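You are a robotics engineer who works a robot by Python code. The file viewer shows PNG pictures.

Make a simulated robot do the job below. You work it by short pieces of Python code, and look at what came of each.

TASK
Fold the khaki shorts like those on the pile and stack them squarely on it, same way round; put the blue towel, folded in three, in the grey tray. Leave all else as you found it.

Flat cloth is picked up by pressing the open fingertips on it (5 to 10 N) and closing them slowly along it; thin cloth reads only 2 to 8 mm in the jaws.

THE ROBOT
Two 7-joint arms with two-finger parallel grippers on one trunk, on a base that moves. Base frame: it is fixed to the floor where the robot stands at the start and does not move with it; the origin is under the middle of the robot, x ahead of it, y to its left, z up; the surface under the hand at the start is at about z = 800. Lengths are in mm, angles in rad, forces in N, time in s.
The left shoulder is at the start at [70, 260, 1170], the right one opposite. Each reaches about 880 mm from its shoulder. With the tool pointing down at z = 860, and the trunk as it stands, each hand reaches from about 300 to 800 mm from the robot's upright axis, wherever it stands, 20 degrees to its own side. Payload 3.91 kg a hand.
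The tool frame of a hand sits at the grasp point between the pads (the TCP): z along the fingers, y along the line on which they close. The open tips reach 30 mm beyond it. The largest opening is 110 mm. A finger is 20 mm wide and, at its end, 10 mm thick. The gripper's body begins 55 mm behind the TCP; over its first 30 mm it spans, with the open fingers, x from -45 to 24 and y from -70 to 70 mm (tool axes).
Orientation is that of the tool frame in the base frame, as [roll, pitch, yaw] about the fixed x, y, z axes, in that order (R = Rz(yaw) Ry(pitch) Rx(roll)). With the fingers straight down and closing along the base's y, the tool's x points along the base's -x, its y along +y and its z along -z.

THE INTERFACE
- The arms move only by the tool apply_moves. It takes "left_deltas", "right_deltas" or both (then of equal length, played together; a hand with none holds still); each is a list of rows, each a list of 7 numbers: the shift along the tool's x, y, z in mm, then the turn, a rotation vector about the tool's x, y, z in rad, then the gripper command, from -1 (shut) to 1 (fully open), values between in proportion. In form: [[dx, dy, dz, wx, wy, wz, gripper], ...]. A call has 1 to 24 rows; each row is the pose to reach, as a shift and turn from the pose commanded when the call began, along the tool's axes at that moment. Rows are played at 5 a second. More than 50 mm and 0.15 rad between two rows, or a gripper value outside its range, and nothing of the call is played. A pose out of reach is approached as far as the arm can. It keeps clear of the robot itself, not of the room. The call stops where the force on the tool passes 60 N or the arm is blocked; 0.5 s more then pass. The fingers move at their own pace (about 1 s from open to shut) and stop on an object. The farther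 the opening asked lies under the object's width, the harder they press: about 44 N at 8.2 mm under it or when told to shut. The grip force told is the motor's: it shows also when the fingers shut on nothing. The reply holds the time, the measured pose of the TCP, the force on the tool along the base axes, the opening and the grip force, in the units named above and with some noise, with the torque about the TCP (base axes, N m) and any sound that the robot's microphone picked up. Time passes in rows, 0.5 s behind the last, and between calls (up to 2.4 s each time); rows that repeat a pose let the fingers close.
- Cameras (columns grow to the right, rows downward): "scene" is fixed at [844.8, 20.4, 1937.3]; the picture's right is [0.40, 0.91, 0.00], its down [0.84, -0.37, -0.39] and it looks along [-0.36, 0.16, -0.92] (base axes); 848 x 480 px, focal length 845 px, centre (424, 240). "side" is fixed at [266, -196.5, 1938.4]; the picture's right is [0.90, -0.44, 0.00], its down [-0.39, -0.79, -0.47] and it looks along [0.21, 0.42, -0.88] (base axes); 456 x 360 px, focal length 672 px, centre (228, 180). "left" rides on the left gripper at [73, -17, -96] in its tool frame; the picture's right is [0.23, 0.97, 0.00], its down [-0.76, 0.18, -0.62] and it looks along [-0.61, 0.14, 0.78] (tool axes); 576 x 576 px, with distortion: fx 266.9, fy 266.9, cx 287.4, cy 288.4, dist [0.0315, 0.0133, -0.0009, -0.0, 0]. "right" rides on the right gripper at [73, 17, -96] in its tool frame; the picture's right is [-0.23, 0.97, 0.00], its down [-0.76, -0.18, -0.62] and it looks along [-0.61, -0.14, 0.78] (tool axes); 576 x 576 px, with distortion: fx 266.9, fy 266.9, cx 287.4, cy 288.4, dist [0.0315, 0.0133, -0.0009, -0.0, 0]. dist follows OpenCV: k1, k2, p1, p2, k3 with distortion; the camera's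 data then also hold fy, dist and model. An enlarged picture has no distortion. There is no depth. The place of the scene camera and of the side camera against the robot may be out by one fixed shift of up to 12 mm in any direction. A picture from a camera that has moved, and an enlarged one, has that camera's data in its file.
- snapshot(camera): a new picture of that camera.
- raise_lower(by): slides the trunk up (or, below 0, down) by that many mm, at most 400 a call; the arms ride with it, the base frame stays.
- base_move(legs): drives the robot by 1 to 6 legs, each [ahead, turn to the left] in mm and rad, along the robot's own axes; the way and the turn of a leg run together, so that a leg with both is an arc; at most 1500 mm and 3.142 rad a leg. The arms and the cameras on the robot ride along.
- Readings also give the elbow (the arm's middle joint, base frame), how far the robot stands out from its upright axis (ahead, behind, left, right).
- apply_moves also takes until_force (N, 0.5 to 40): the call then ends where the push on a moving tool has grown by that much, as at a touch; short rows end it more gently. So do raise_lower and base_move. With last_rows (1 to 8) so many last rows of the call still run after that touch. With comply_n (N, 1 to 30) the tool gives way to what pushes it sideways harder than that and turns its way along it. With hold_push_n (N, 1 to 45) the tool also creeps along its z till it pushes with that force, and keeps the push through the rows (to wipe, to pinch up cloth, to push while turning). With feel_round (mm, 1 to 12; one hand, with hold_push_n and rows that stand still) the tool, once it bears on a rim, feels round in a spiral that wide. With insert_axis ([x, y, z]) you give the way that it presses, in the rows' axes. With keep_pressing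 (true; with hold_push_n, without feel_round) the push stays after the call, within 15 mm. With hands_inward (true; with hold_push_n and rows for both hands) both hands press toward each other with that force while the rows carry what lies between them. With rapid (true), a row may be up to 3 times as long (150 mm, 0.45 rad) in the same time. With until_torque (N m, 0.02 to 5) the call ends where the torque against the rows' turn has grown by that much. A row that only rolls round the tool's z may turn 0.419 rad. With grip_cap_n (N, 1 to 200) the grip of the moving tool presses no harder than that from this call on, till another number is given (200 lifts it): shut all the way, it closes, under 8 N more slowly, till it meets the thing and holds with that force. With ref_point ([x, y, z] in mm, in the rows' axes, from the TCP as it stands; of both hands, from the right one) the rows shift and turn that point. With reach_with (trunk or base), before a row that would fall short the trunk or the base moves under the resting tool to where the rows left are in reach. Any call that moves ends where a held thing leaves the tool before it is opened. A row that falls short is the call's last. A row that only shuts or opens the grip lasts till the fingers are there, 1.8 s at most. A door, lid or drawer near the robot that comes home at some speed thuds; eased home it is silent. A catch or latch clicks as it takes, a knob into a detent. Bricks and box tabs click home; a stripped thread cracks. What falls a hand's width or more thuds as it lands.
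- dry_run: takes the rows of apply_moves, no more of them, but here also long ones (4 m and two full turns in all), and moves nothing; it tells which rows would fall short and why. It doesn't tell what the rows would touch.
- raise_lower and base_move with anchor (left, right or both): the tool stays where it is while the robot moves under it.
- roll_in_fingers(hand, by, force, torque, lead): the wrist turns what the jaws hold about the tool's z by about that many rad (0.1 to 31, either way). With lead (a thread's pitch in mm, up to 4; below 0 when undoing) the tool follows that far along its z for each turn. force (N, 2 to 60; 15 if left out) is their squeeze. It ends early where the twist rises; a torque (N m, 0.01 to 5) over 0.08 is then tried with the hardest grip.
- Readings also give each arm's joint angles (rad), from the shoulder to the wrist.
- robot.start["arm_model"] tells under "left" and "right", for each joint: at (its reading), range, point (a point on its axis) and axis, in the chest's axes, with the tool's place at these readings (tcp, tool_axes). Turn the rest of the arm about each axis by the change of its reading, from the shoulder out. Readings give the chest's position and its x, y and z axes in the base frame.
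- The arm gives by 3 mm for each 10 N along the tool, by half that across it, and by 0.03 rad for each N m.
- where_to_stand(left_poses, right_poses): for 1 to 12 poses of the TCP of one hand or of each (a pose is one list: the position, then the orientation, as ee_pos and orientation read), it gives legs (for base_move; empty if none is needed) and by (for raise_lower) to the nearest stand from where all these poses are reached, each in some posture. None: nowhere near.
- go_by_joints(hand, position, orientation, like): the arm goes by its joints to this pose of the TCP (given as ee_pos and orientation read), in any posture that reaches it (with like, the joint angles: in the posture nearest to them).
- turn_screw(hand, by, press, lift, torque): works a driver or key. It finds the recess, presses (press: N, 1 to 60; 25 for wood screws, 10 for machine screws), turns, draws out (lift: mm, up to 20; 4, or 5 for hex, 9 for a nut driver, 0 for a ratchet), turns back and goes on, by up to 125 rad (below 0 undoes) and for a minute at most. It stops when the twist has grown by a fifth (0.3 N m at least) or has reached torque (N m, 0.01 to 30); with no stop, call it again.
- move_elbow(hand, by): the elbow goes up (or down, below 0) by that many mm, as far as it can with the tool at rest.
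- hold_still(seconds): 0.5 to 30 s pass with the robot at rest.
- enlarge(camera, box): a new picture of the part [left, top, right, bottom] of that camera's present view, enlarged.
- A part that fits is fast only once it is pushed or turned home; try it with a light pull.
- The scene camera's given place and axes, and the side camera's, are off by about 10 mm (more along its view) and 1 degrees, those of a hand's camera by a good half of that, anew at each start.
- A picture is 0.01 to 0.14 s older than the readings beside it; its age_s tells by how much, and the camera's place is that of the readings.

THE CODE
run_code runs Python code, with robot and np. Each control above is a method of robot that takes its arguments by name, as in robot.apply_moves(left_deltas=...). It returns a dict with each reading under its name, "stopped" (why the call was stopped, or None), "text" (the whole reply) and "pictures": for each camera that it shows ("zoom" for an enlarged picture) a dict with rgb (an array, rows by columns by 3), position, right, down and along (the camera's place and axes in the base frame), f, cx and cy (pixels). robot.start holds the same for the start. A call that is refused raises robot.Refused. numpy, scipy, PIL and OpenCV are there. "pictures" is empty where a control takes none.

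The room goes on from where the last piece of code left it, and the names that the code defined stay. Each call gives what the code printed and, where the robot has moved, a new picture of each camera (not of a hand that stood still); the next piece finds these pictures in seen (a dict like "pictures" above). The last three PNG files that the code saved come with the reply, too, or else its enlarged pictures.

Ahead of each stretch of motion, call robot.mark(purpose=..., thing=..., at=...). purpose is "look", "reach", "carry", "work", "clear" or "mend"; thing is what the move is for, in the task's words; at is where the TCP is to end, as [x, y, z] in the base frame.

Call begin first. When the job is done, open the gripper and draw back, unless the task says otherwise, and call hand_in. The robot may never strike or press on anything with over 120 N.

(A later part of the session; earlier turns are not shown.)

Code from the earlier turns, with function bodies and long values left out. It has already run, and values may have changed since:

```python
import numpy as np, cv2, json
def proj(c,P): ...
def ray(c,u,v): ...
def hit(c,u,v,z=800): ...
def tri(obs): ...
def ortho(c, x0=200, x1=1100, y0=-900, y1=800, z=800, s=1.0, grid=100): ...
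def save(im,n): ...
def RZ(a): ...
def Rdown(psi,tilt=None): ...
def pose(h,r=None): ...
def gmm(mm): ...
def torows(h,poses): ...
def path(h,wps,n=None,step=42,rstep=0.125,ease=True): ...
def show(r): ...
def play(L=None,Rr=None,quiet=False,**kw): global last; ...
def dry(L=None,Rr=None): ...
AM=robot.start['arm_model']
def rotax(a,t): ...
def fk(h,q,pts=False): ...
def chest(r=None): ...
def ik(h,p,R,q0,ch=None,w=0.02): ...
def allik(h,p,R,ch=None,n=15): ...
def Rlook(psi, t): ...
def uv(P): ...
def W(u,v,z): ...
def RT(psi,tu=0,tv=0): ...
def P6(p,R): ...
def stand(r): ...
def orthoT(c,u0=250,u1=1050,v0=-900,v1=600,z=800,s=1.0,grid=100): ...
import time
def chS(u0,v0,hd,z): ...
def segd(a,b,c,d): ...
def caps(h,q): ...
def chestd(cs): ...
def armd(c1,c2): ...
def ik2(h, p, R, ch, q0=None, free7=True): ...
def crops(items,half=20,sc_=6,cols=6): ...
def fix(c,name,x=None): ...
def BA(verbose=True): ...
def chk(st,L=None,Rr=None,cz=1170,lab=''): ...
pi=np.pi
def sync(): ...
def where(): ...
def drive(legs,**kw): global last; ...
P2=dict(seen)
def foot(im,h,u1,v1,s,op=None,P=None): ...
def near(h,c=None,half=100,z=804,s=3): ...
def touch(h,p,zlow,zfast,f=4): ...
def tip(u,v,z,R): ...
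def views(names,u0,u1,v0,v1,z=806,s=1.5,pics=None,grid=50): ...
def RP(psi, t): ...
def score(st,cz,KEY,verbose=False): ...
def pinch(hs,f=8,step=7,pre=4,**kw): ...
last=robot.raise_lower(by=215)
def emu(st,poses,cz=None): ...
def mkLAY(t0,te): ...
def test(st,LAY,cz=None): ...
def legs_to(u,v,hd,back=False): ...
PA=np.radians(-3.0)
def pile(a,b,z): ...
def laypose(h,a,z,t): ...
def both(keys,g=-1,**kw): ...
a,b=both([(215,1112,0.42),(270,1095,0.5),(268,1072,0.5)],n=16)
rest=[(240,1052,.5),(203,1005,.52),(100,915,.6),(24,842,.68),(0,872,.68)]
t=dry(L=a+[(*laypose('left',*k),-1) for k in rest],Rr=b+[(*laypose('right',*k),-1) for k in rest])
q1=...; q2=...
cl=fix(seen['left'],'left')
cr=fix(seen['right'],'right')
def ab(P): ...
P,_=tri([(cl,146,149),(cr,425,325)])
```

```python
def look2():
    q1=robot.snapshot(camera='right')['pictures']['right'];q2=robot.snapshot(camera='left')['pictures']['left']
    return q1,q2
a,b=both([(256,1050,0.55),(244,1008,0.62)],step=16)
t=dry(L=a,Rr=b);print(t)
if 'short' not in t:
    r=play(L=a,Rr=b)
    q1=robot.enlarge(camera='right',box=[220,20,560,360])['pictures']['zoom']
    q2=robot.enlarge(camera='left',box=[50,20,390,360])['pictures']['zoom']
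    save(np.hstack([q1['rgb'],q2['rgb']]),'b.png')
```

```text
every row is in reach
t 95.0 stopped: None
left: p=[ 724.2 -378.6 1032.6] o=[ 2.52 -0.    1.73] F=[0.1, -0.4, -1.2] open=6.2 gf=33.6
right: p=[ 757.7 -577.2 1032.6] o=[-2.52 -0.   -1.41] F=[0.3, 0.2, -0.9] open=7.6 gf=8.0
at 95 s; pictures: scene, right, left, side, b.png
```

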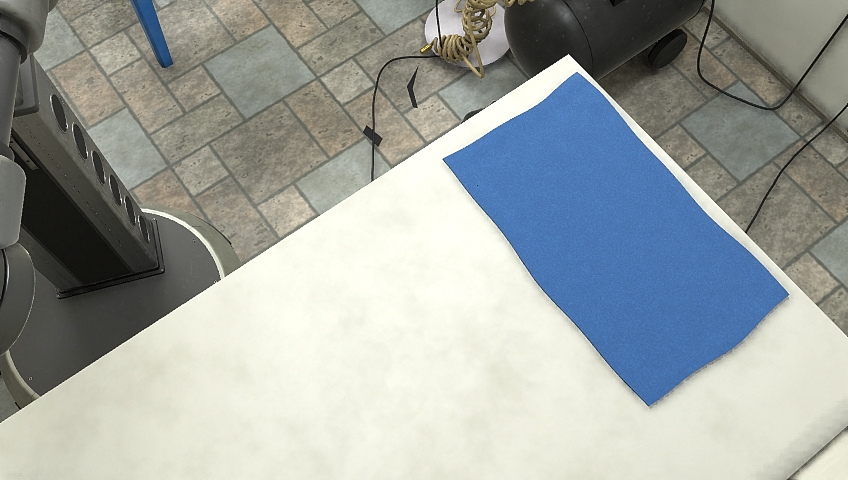

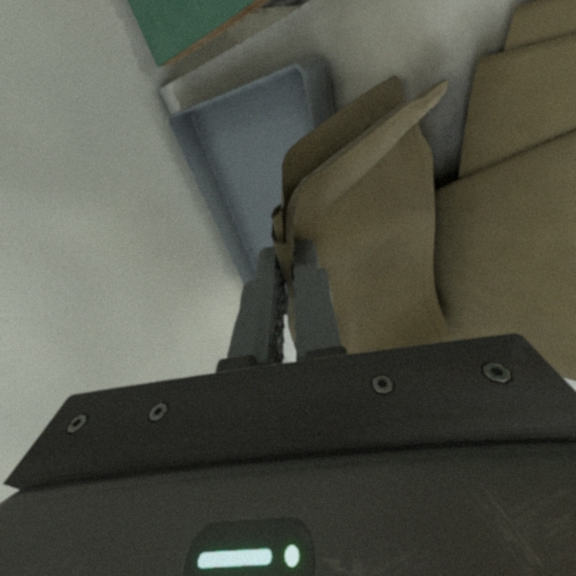

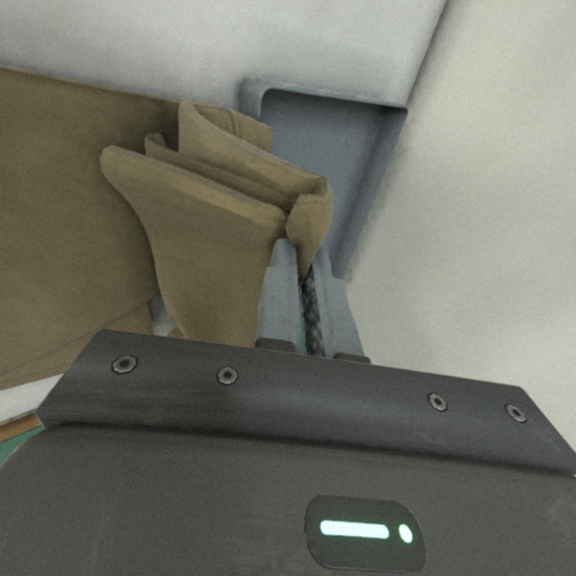

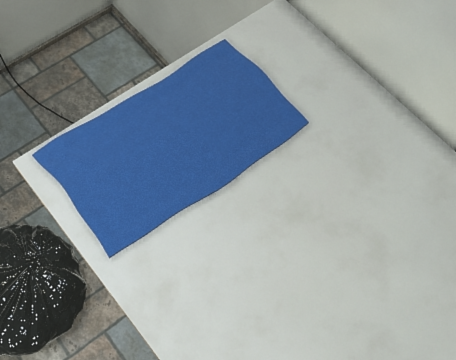

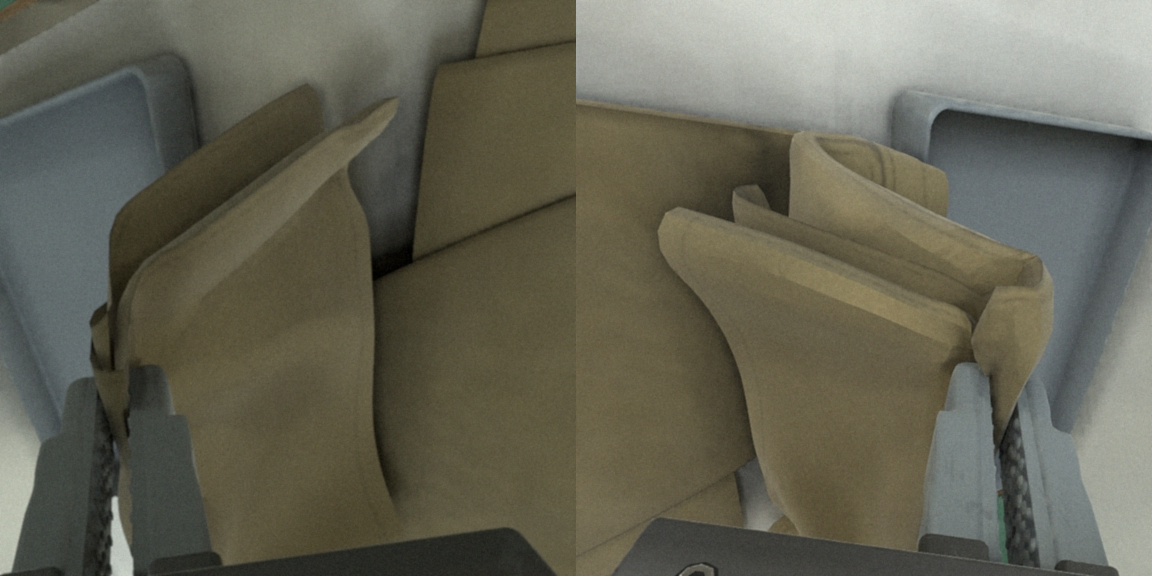

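```python
cl=fix(seen['left'],'left');cr=fix(seen['right'],'right')
for lab,c,q in (('waist end',cl,(269,125)),('waist belly',cl,(181,101)),('hemL inner',cl,(158,133)),('hemL outer',cl,(107,146)),('hemR inner',cr,(396,75)),('hemR outer',cr,(447,82)),('hem mid',cr,(435,230)),('hem mid',cl,(150,245))):
    print(lab,[tuple(ab(hit(c,*q,z)).tolist()) for z in (822,835,850,865)])
for lab,c,q in (('NL',cl,(262,90)),('FL',cl,(407,109)),('NR',cr,(302,64)),('FR',cr,(171,117))): print(lab,uv(hit(c,*q,842)))
```

```text
waist end [(336.0, 6.0, 822.0), (327.0, 4.0, 835.0), (317.0, 2.0, 850.0), (307.0, -1.0, 865.0)]
waist belly [(246.0, -1.0, 822.0), (241.0, -3.0, 835.0), (236.0, -5.0, 850.0), (231.0, -7.0, 865.0)]
hemL inner [(225.0, 25.0, 822.0), (222.0, 22.0, 835.0), (218.0, 18.0, 850.0), (214.0, 15.0, 865.0)]
hemL outer [(186.0, 39.0, 822.0), (185.0, 35.0, 835.0), (183.0, 31.0, 850.0), (181.0, 26.0, 865.0)]
hemR inner [(254.0, 290.0, 822.0), (250.0, 291.0, 835.0), (244.0, 292.0, 850.0), (239.0, 293.0, 865.0)]
hemR outer [(217.0, 278.0, 822.0), (214.0, 279.0, 835.0), (211.0, 281.0, 850.0), (208.0, 283.0, 865.0)]
hem mid [(212.0, 156.0, 822.0), (210.0, 163.0, 835.0), (207.0, 171.0, 850.0), (204.0, 180.0, 865.0)]
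hem mid [(208.0, 134.0, 822.0), (205.0, 126.0, 835.0), (202.0, 116.0, 850.0), (199.0, 107.0, 865.0)]
NL [ 711.89 -473.87]
FL [ 935.84 -472.77]
NR [ 711.33 -811.76]
FR [ 931.99 -812.56]
at 95 s; pictures: none, as the robot has not moved
```

```python
a,b=both([(239,997,0.62),(205,991,0.62),(168,978,0.63),(125,945,0.64)],step=16)
t=dry(L=a,Rr=b);print(t)
if 'short' not in t:
    r=play(L=a,Rr=b)
    q1=robot.enlarge(camera='right',box=[180,20,520,360])['pictures']['zoom']
    q2=robot.enlarge(camera='left',box=[80,20,420,360])['pictures']['zoom']
    save(np.hstack([q1['rgb'],q2['rgb']]),'b.png')
```

```text
every row is in reach
t 98.4 stopped: None
left: p=[ 606.5 -398.4  969.1] o=[ 2.5  -0.    1.73] F=[0.4, -0.9, -1.0] open=6.2 gf=32.9
right: p=[ 640.  -597.   969.2] o=[-2.5   0.01 -1.41] F=[0.3, 0.7, -0.7] open=7.6 gf=8.1
at 99 s; pictures: scene, right, left, side, b.png
```

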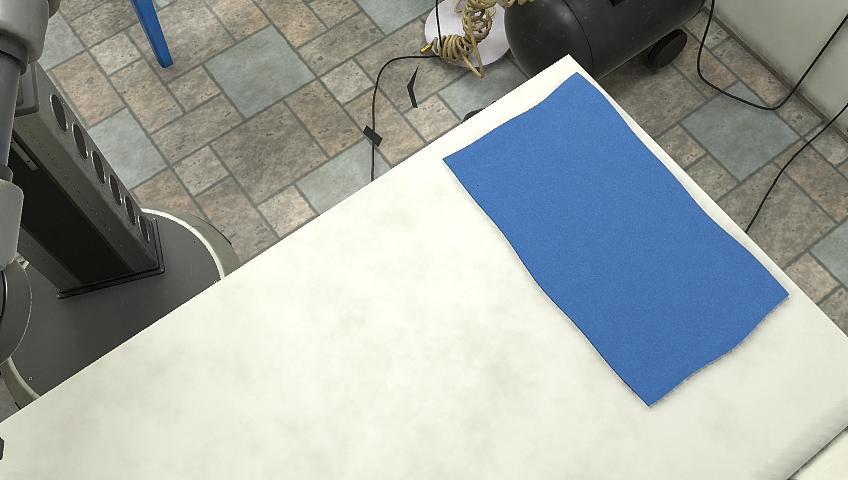

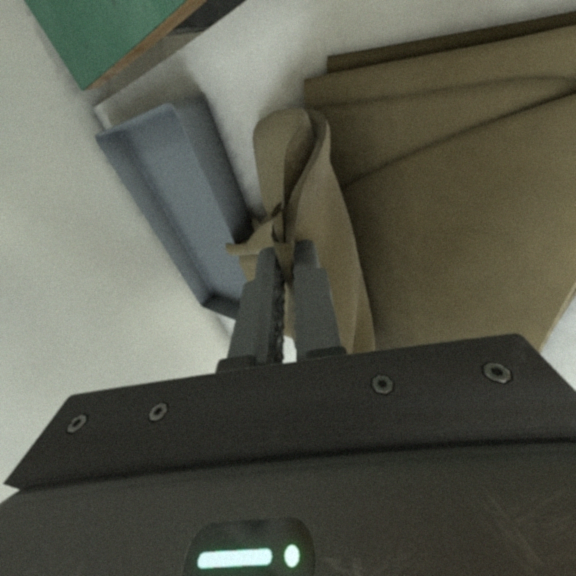

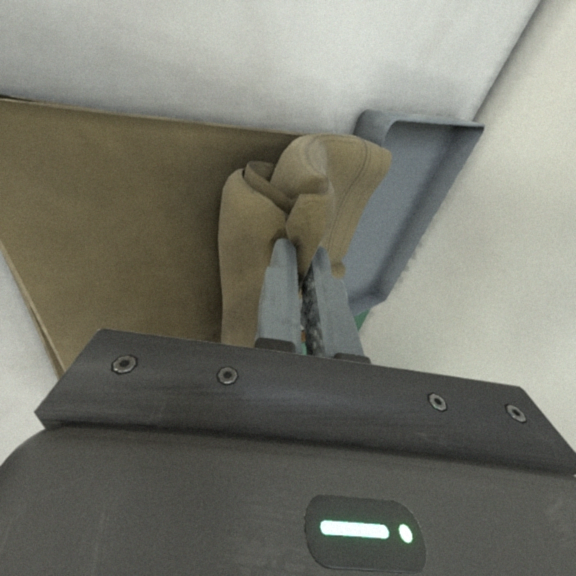

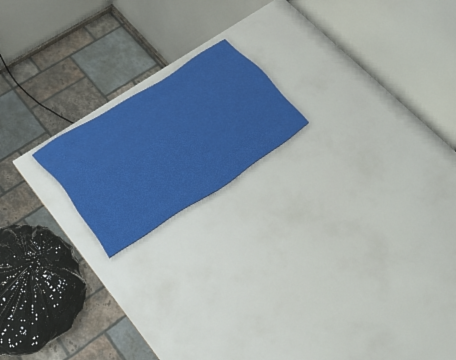

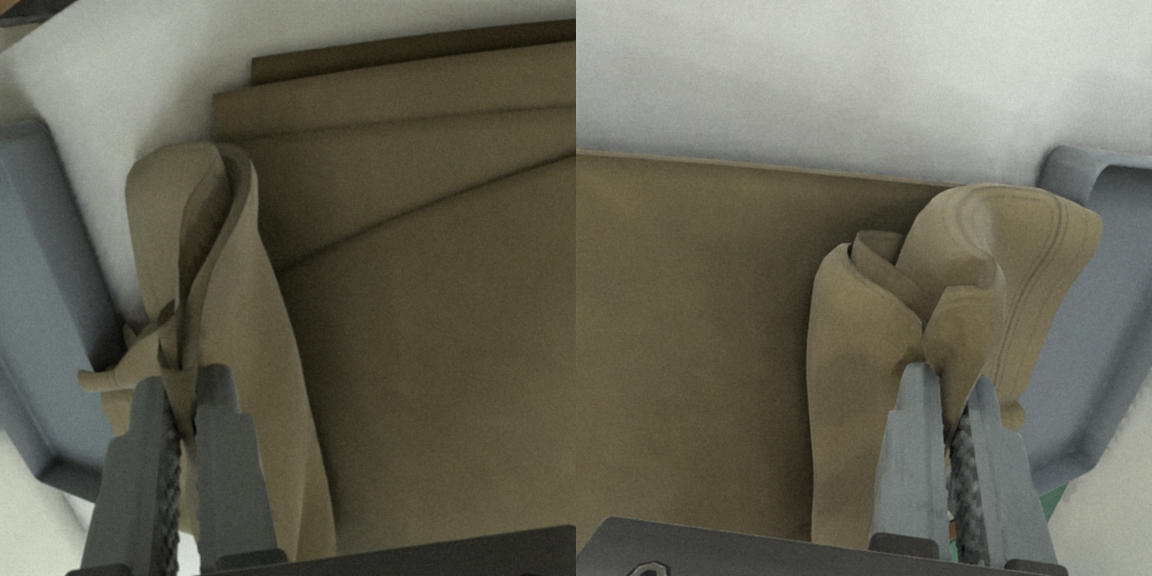

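```python
a,b=both([(72,898,0.66),(38,862,0.68),(22,848,0.68)],step=16)
t=dry(L=a,Rr=b);print(t)
if 'short' not in t:
    r=play(L=a,Rr=b)
    q1=robot.enlarge(camera='right',box=[120,40,460,380])['pictures']['zoom']
    q2=robot.enlarge(camera='left',box=[130,40,470,380])['pictures']['zoom']
    save(np.hstack([q1['rgb'],q2['rgb']]),'b.png')
    save(views(['left','right'],340,750,-830,-430,z=830,s=1.5),'a.png')
```

```text
every row is in reach
t 101.3 stopped: None
left: p=[ 504.5 -415.9  872. ] o=[2.46 0.   1.74] F=[1.3, -0.5, 1.9] open=6.2 gf=33.5
right: p=[ 537.8 -614.   871.7] o=[-2.46  0.   -1.41] F=[1.5, 0.5, 0.0] open=8.0 gf=9.2
at 101 s; pictures: scene, right, left, side, b.png, a.png
```

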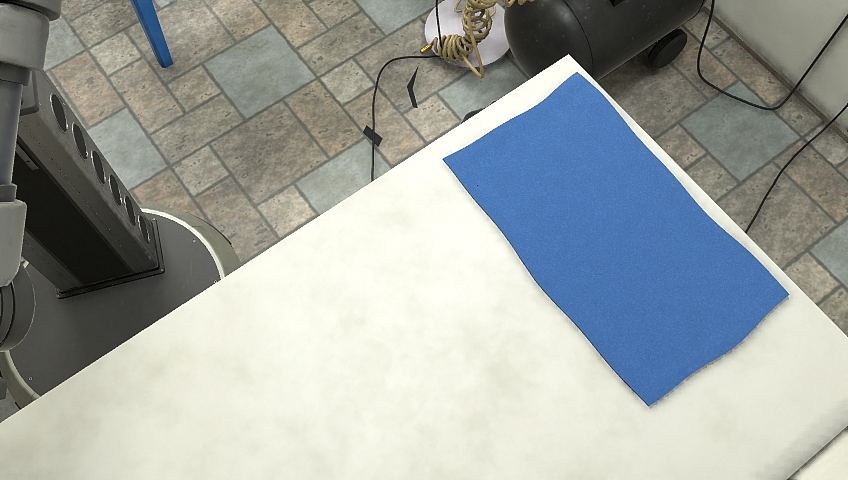

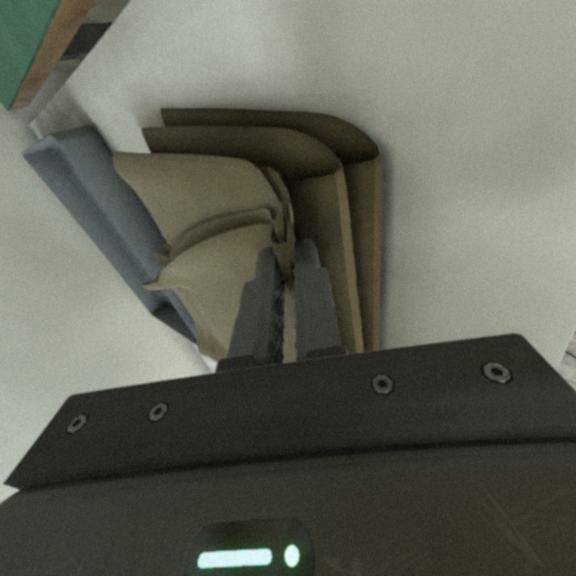

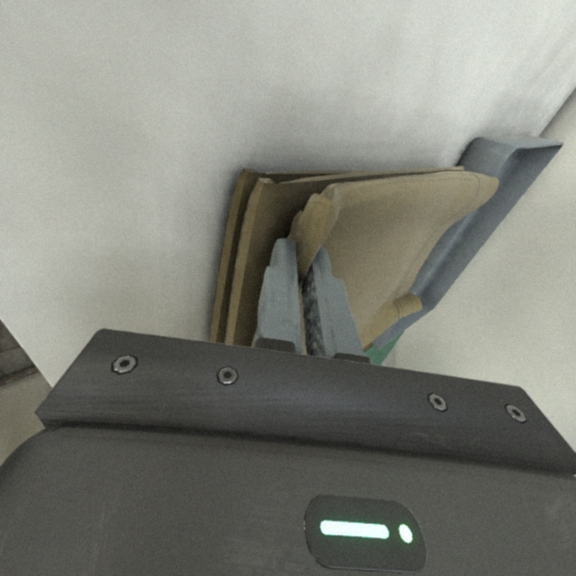

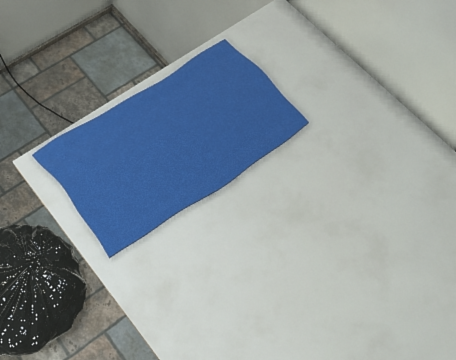

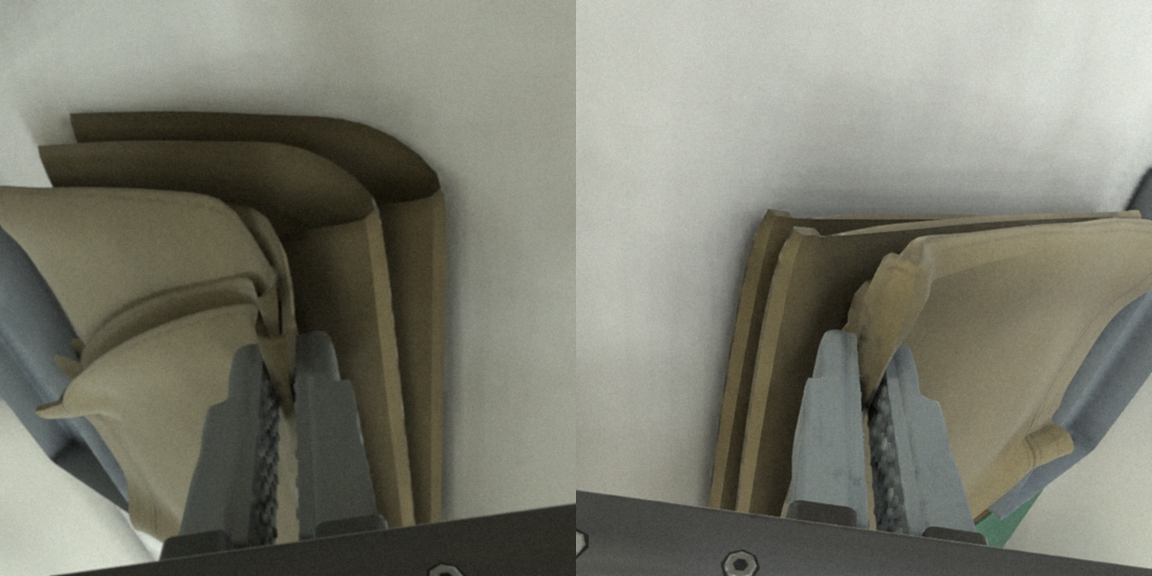

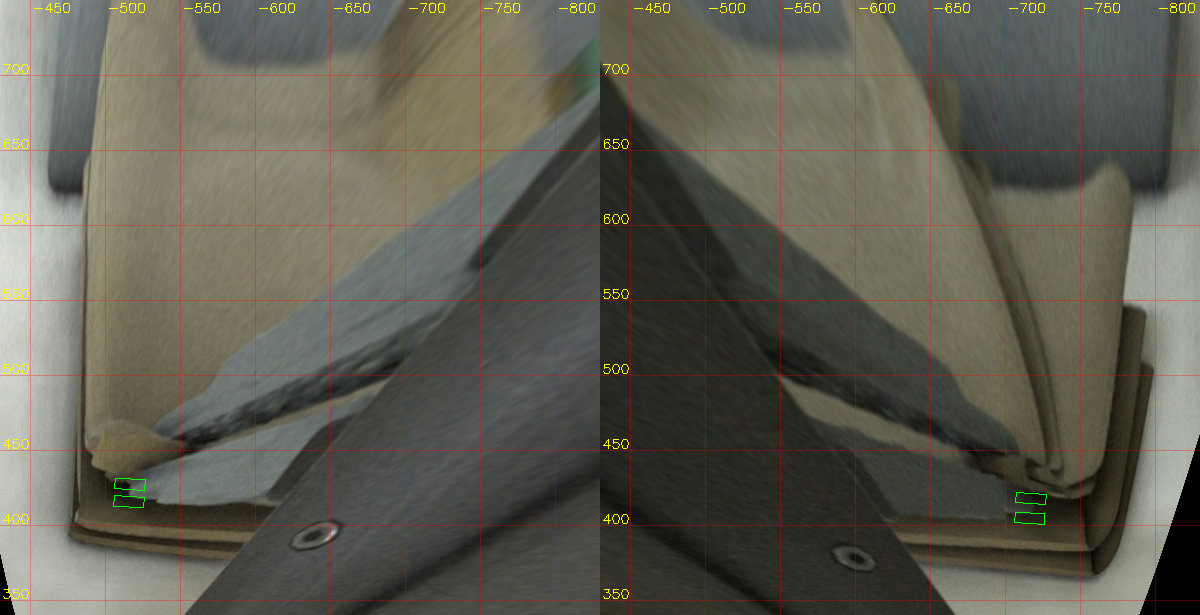

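```python
robot.mark(purpose='clear',thing='khaki shorts',at=pile(-20,236,930).tolist())
a,b=both([(20,851,0.68),(14,857,0.68),(-2,875,0.64),(0,915,0.5)],g=[gmm(24),gmm(44),gmm(50),gmm(50)],n=10,ease=False)
# let the jaws open before drawing back
pre=both([(21,850,0.68)],g=gmm(26),n=2,ease=False);pre2=[(*laypose(h,19,853,0.68),gmm(44)) for h in('left','right')]
a=pre[0]+[pre2[0]]+a[2:];b=pre[1]+[pre2[1]]+b[2:]
a=[(p,R,max(g,gmm(44)) if i>1 else g) for i,(p,R,g) in enumerate(a)];b=[(p,R,max(g,gmm(44)) if i>1 else g) for i,(p,R,g) in enumerate(b)]
t=dry(L=a,Rr=b);print(t)
if 'short' not in t:
    r=play(L=a,Rr=b)
    q1=robot.enlarge(camera='right',box=[120,40,460,380])['pictures']['zoom']
    q2=robot.enlarge(camera='left',box=[130,40,470,380])['pictures']['zoom']
    save(np.hstack([q1['rgb'],q2['rgb']]),'b.png')
    save(views(['left','right'],340,750,-830,-430,z=835,s=1.5),'a.png')
```

```text
every row is in reach
t 103.8 stopped: None
left: p=[ 487.3 -418.5  942.1] o=[2.64 0.   1.74] F=[0.1, 0.0, -0.1] open=50.4 gf=0.0
right: p=[ 520.5 -616.6  941.8] o=[-2.64  0.   -1.41] F=[0.4, 0.1, -0.4] open=50.0 gf=0.1
at 104 s; pictures: scene, right, left, side, b.png, a.png
```

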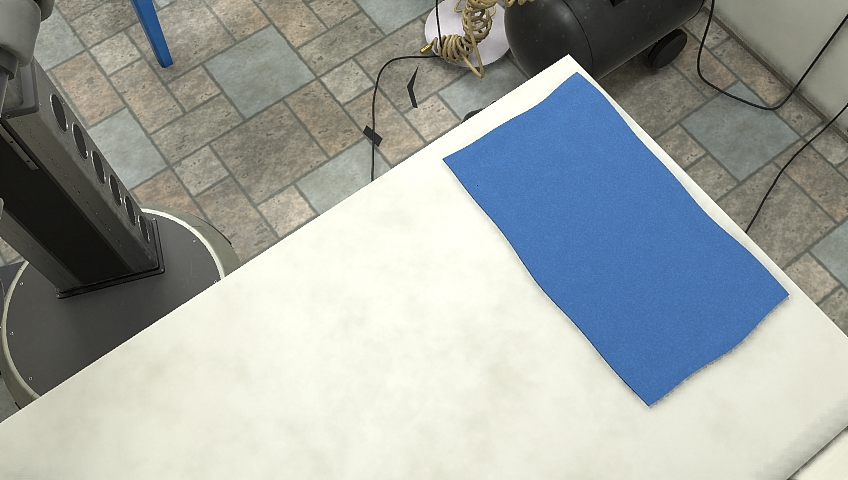

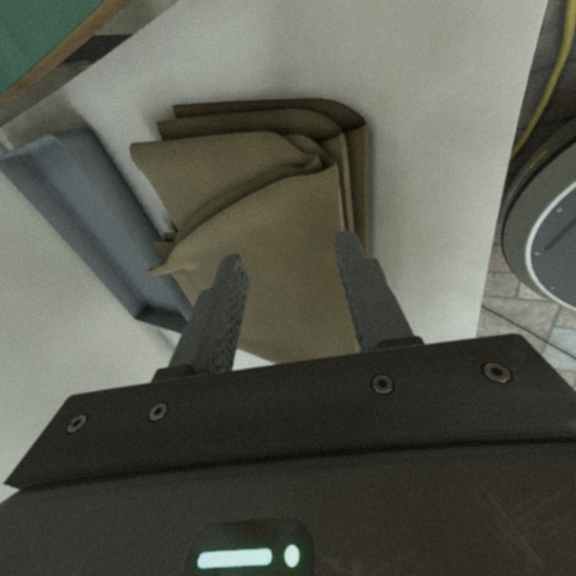

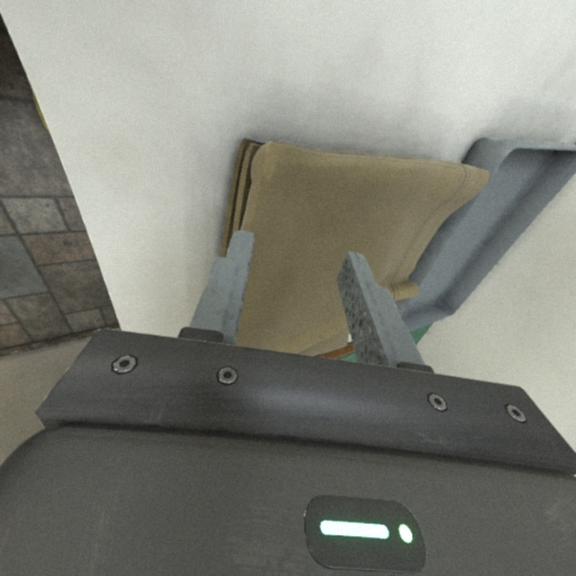

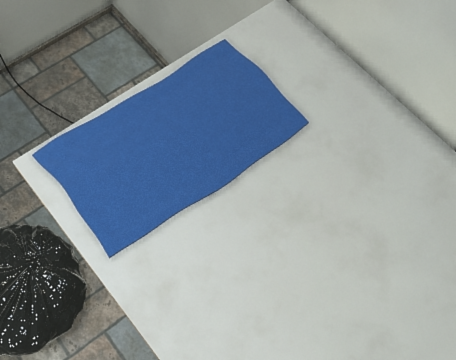

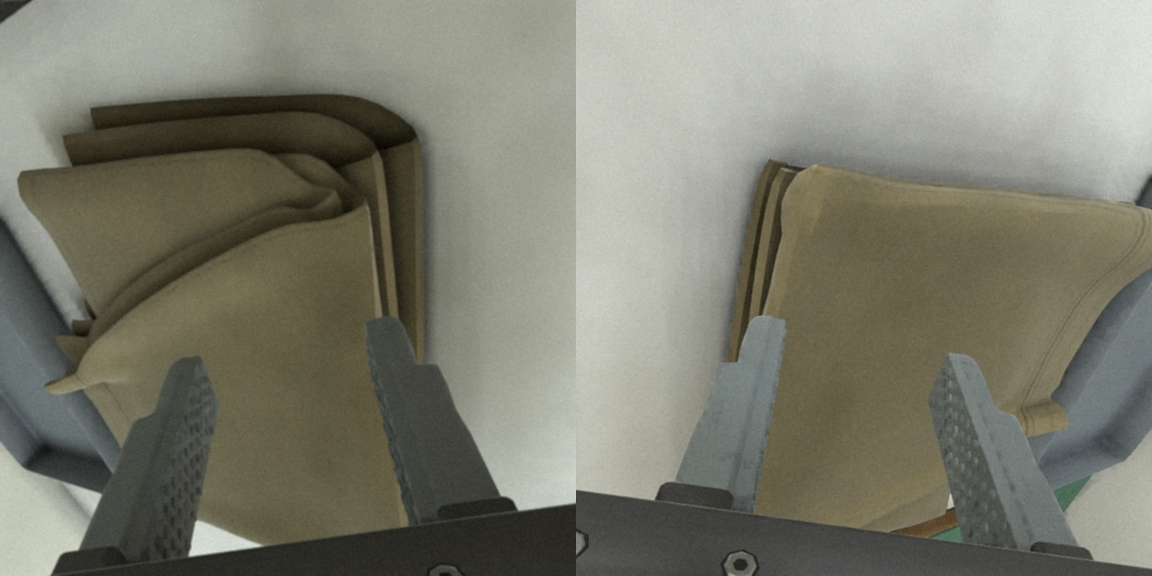

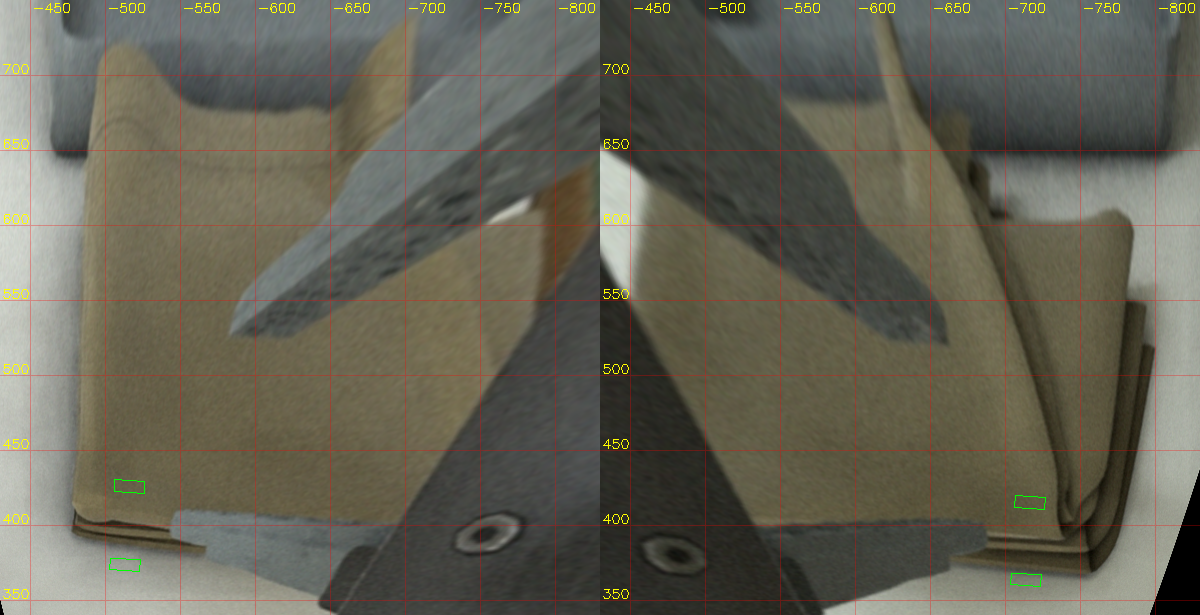

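```python
P8=dict(seen)
e1=robot.enlarge(camera='right',box=[130,215,220,305])['pictures']['zoom']
e2=robot.enlarge(camera='left',box=[360,250,450,340])['pictures']['zoom']
e3=robot.enlarge(camera='left',box=[420,135,510,225])['pictures']['zoom']
save(np.hstack([e1['rgb'],e2['rgb'],e3['rgb']]),'a.png')
P,e=tri([(fix(q1,'right'),46,386),(fix(q2,'left'),490,428)]);print(uv(P),P[2],ab(P),e)
```

```text
[ 656.81 -652.87] 870.993078950525 [265. 159. 871.] [array([-0.3,  0.2]), array([-0.3, -0.2])]
at 104 s; pictures: a.png
```

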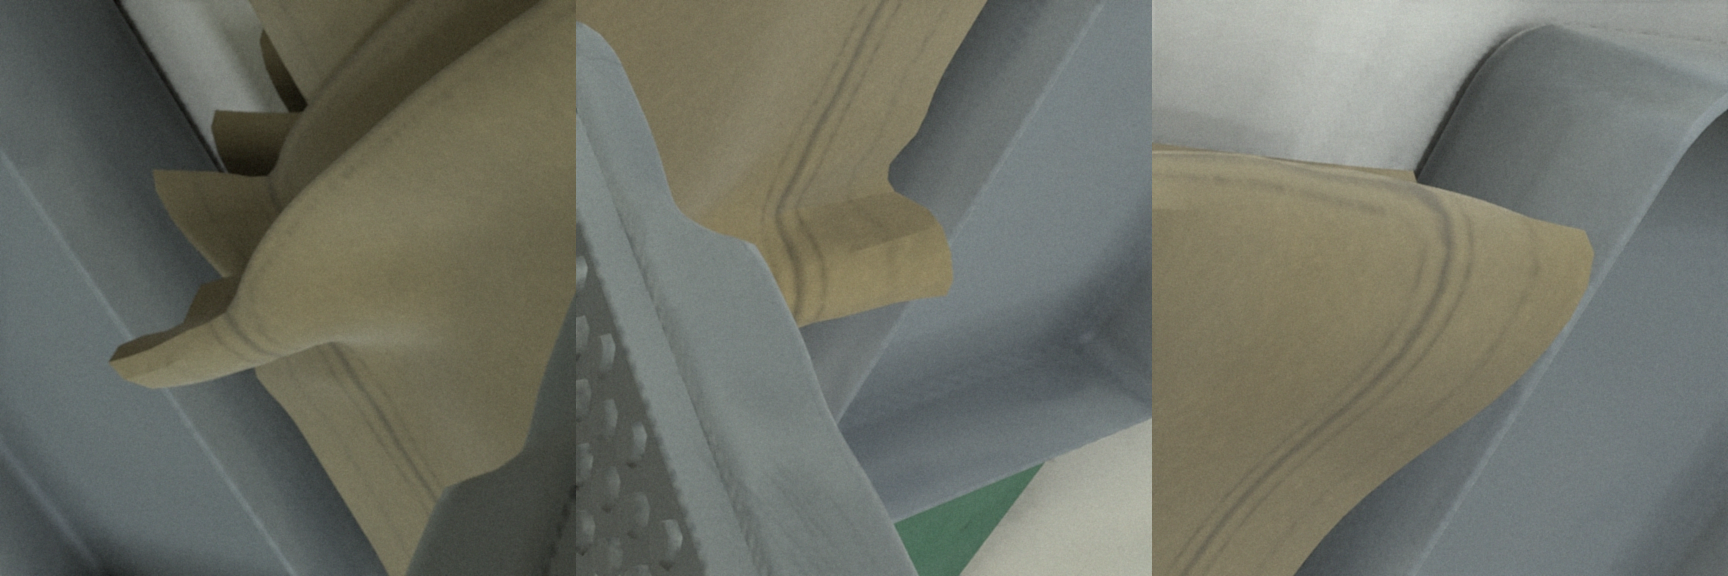

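```python
ims=[]
for z in (150,300):
    ims.append(np.hstack([orthoT(fix(P2['left'],'left'),-100,500,300,900,z=z,s=0.8),orthoT(fix(seen['side'],'side'),-100,500,300,900,z=z,s=0.8),orthoT(fix(seen['scene'],'scene'),-100,500,300,900,z=z,s=0.8)]))
save(np.vstack(ims),'a.png')
```

```text
at 104 s; pictures: a.png
```

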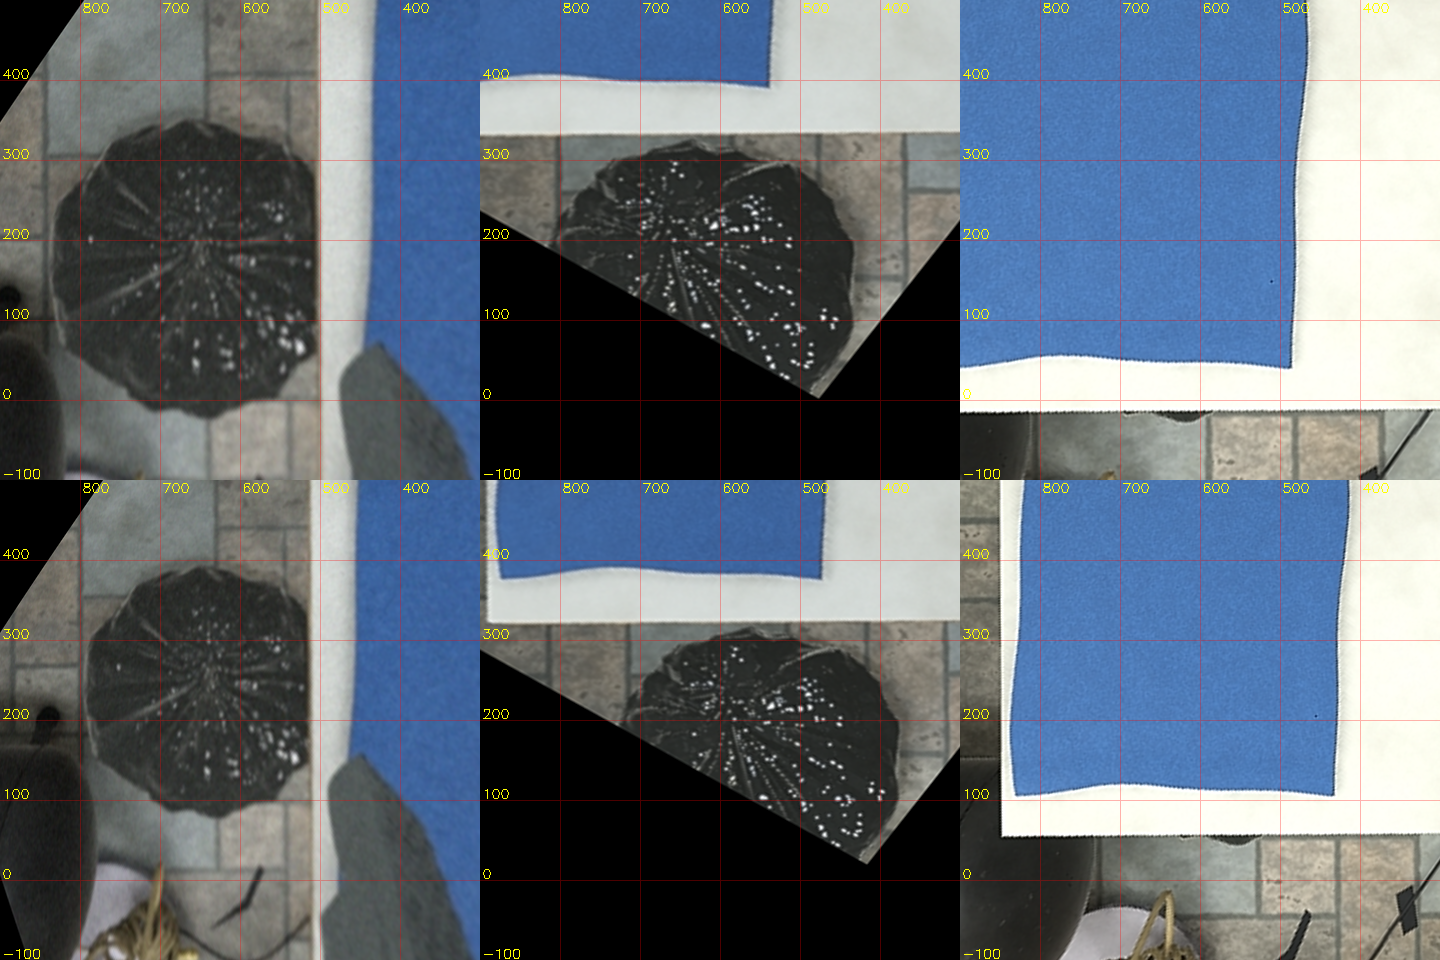

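```python
TV={'left':497,'right':283}
def tpose(h,u,z,t=0,dv=0):
    R=RT(1.5*pi if h=='left' else 0.5*pi,t);return W(u,TV[h]+dv,z)-R[:,2]*30,R
def sc2(st,cz,keys,fn,verbose=False):
    ch=chS(*st,cz);worst=9
    for k in keys:
        for h in('left','right'):
            q,e=ik2(h,*fn(h,*k),ch)
            rg=np.array(AM[h]['range']);m=np.minimum(q-rg[:,0],rg[:,1]-q)[:6].min();cd=chestd(caps(h,q))
            s_=min(m-e/50,(cd-70)/200,(q[3]-0.3)/2);worst=min(worst,s_)
            if verbose: print(h,k,q,round(e,1),round(cd))
            if worst<-0.05 and not verbose: return worst
    return worst
K1=[(352,803,0),(665,812,0.15),(612,812,0)];K2=[(785,803,0),(450,812,0),(510,812,0.2)]
t0=time.time()
for K in (K1,K2,K1+K2):
    res=[]
    for cz in (1120,1200):
        for u0 in (40,80,120,160,200,240):
            for v0 in (110,145):
                for hd in (5,12,19,26,33):
                    res.append((round(float(sc2((u0,v0,hd),cz,K,tpose)),2),u0,v0,hd,cz))
    res.sort(reverse=True);print(res[:12],time.time()-t0)
```

```text
[(0.21, 40, 145, 19, 1120), (0.19, 80, 145, 26, 1200), (0.17, 80, 110, 26, 1120), (0.16, 80, 110, 26, 1200), (0.16, 40, 145, 19, 1200), (0.15, 40, 110, 19, 1120), (0.13, 40, 110, 19, 1200), (0.12, 80, 145, 19, 1200), (0.11, 40, 145, 12, 1120), (0.1, 80, 145, 26, 1120), (0.1, 80, 110, 33, 1120), (0.1, 40, 145, 12, 1200)] 9.390131711959839
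[(0.05, 160, 145, 12, 1120), (0.04, 200, 145, 19, 1200), (0.03, 200, 110, 19, 1200), (0.03, 200, 110, 19, 1120), (0.02, 160, 145, 12, 1200), (-0.0, 200, 145, 26, 1120), (-0.01, 240, 110, 26, 1200), (-0.01, 200, 145, 12, 1200), (-0.03, 200, 145, 19, 1120), (-0.06, 240, 145, 5, 1200), (-0.06, 200, 110, 26, 1120), (-0.07, 240, 145, 26, 1200)] 16.106568813323975
[(-0.05, 160, 110, 26, 1200), (-0.05, 80, 110, 33, 1200), (-0.06, 160, 145, 19, 1200), (-0.06, 160, 110, 33, 1200), (-0.06, 120, 110, 19, 1120), (-0.06, 80, 145, 12, 1120), (-0.07, 200, 110, 33, 1120), (-0.07, 120, 145, 33, 1120), (-0.07, 40, 145, 26, 1200), (-0.08, 120, 145, 26, 1120), (-0.1, 40, 110, 12, 1200), (-0.12, 160, 145, 26, 1200)] 26.397509336471558
at 104 s; pictures: none, as the robot has not moved
```

```python
def rf(x,y,z,yawdeg,t=0):
    c,_=chest();h=last['robot x, y, heading'][2];C=RZ(h)
    p=c+C@np.array([x,y,0]);p[2]=z
    return p,Rdown(h+np.radians(yawdeg))
Rb=RP(0.5*pi,0.58)
def bp(a,b,z): return pile(a,b,z)-Rb[:,2]*30
up=np.array([0,0,200.])
pl_=path('left',[(*rf(410,240,1165,248),gmm(38))])
pr_=path('right',[(bp(120,190,1010),Rb,gmm(20)),(bp(246,112,862)+up,Rb,-1)],n=len(pl_))
print(len(pl_),len(pr_),dry(L=pl_,Rr=pr_))
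st=where()
br=[(bp(246,112,862),Rb,-1),(bp(246,116,851),Rb,-1),(bp(246,170,843),Rb,-1),(bp(246,160,836),Rb,-1)]
print(dry(L=[pl_[-1]]*5,Rr=[pr_[-1]]+[(p+up,R,g) for p,R,g in br]))
```

```text
10 10 every row is in reach
every row is in reach
at 104 s; pictures: scene, side
```

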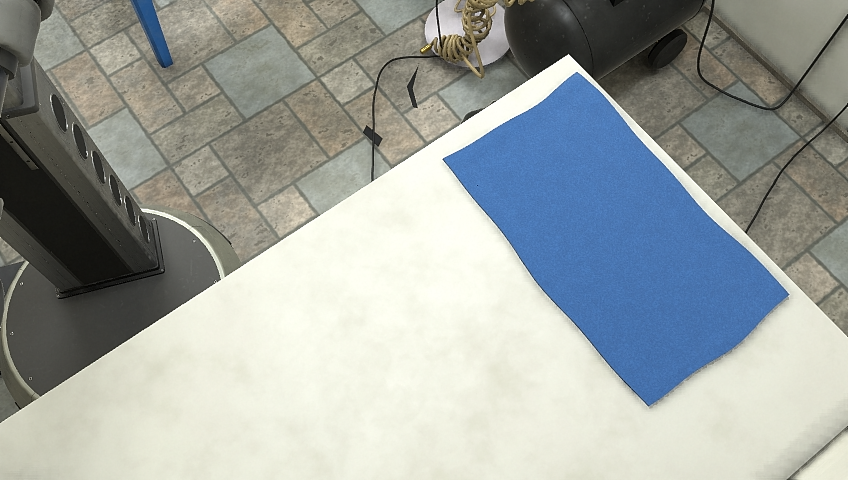

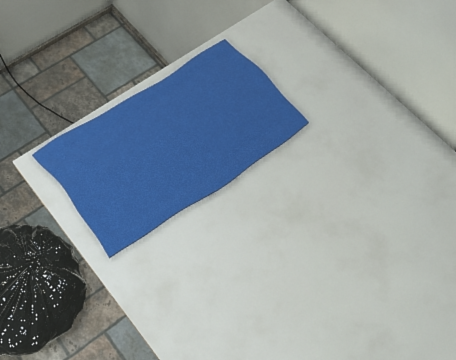

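```python
robot.mark(purpose='mend',thing='khaki shorts',at=bp(246,112,862).tolist())
r=play(L=pl_,Rr=pr_)
T1=robot.snapshot(camera='right')['pictures']['right']
last=robot.raise_lower(by=-200);sync();show(last);print(last['chest position'],ab(pose('right')[0]+pose('right')[1][:,2]*30))
save(np.hstack([T1['rgb'],orthoT(fix(T1,'right'),340,724,-830,-430,z=835,s=1.5,grid=50)]),'a.png')
```

```text
t 107.0 stopped: None
left: p=[ 473.6 -152.1 1164.8] o=[3.14 0.   1.04] F=[0.2, -0.3, 0.1] open=38.4 gf=0.0
right: p=[ 740.1 -453.9 1087.3] o=[-2.56  0.   -1.4 ] F=[0.6, 0.3, 0.2] open=0.0 gf=33.5
t 110.1 stopped: None
left: p=[ 473.7 -152.1  965.3] o=[3.14 0.   1.04] F=[-0.2, 0.1, -0.4] open=38.4 gf=0.1
right: p=[ 740.  -453.6  888.6] o=[-2.56  0.   -1.4 ] F=[0.4, 0.3, 0.1] open=0.0 gf=33.6
[33.8, -331.6, 1186.2] [246. 111. 864.]
at 110 s; pictures: scene, right, left, side, a.png
```

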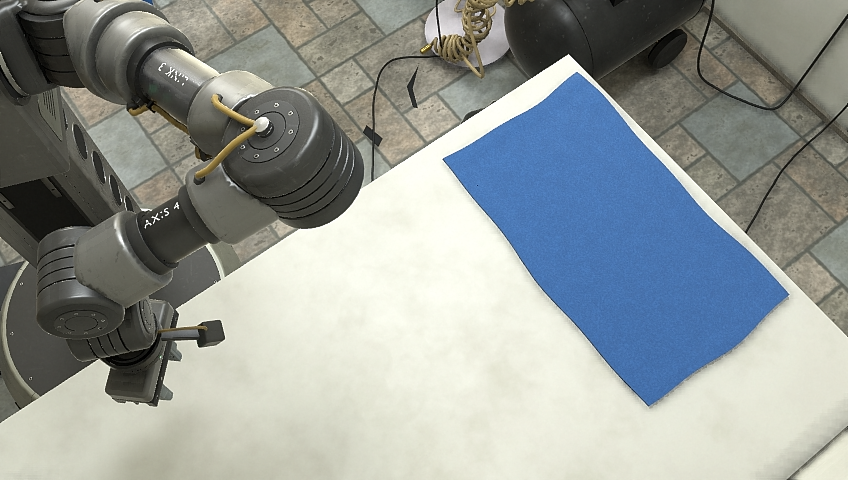

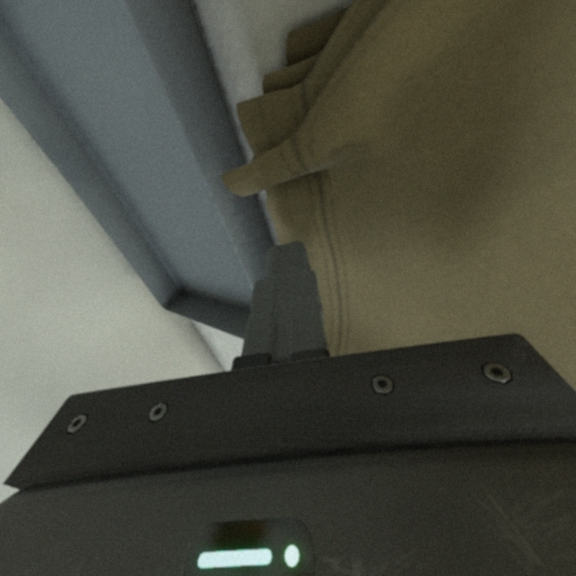

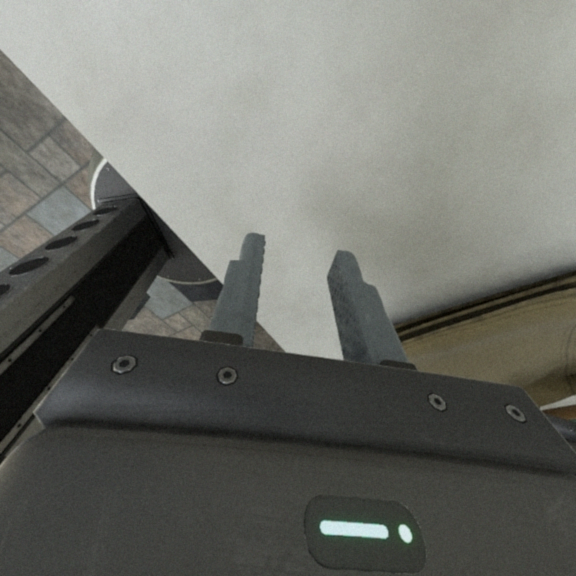

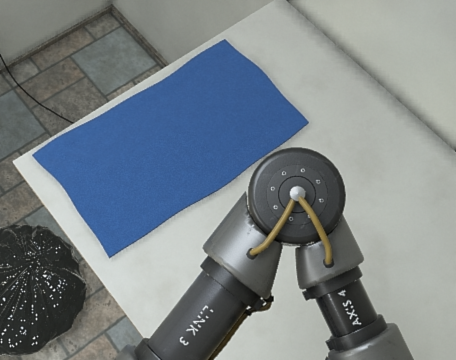

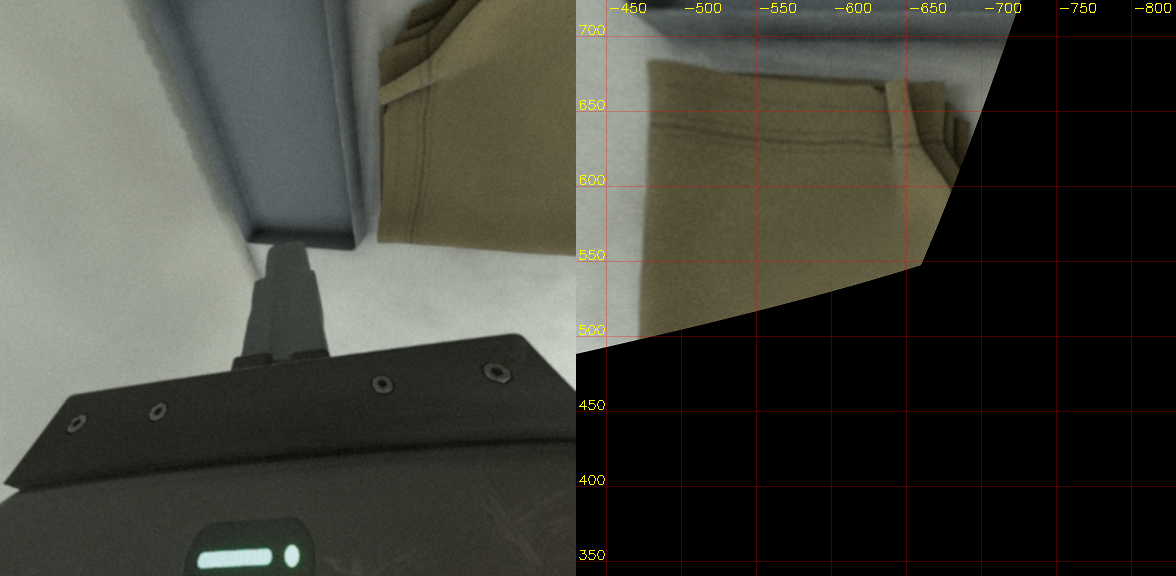

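```python
pr_=path('right',[(bp(250,122,854),Rb,-1),(bp(252,148,850),Rb,-1),(bp(252,166,847),Rb,-1)],step=10)
r=play(Rr=pr_)
r=play(Rr=[(bp(252,166,z),Rb,-1) for z in np.arange(844,822,-3)],until_force=5)
print(ab(pose('right')[0]+pose('right')[1][:,2]*30))
e1=robot.enlarge(camera='right',box=[190,130,400,340])['pictures']['zoom']
```

```text
t 111.8 stopped: None
left: p=[ 473.9 -152.1  964.8] o=[3.14 0.   1.04] F=[0.1, -0.2, -0.2] open=38.4 gf=0.0
right: p=[ 755.3 -507.   871.5] o=[-2.57  0.01 -1.41] F=[0.0, 1.0, 0.2] open=0.0 gf=34.0
t 113.0 stopped: stopped in row 4 (right hand): the force on the tool changed by as much as was asked; the commanded pose now lies on the row's line, as far along as the tool got
left: p=[ 473.4 -152.   964.9] o=[3.14 0.   1.04] F=[0.0, -0.1, -0.2] open=38.4 gf=0.1
right: p=[ 754.9 -506.4  868.8] o=[-2.56  0.01 -1.41] F=[0.4, 0.5, 2.1] open=0.0 gf=33.9
[252. 166. 844.]
at 113 s; pictures: scene, right, side, 280_zoom.png
```

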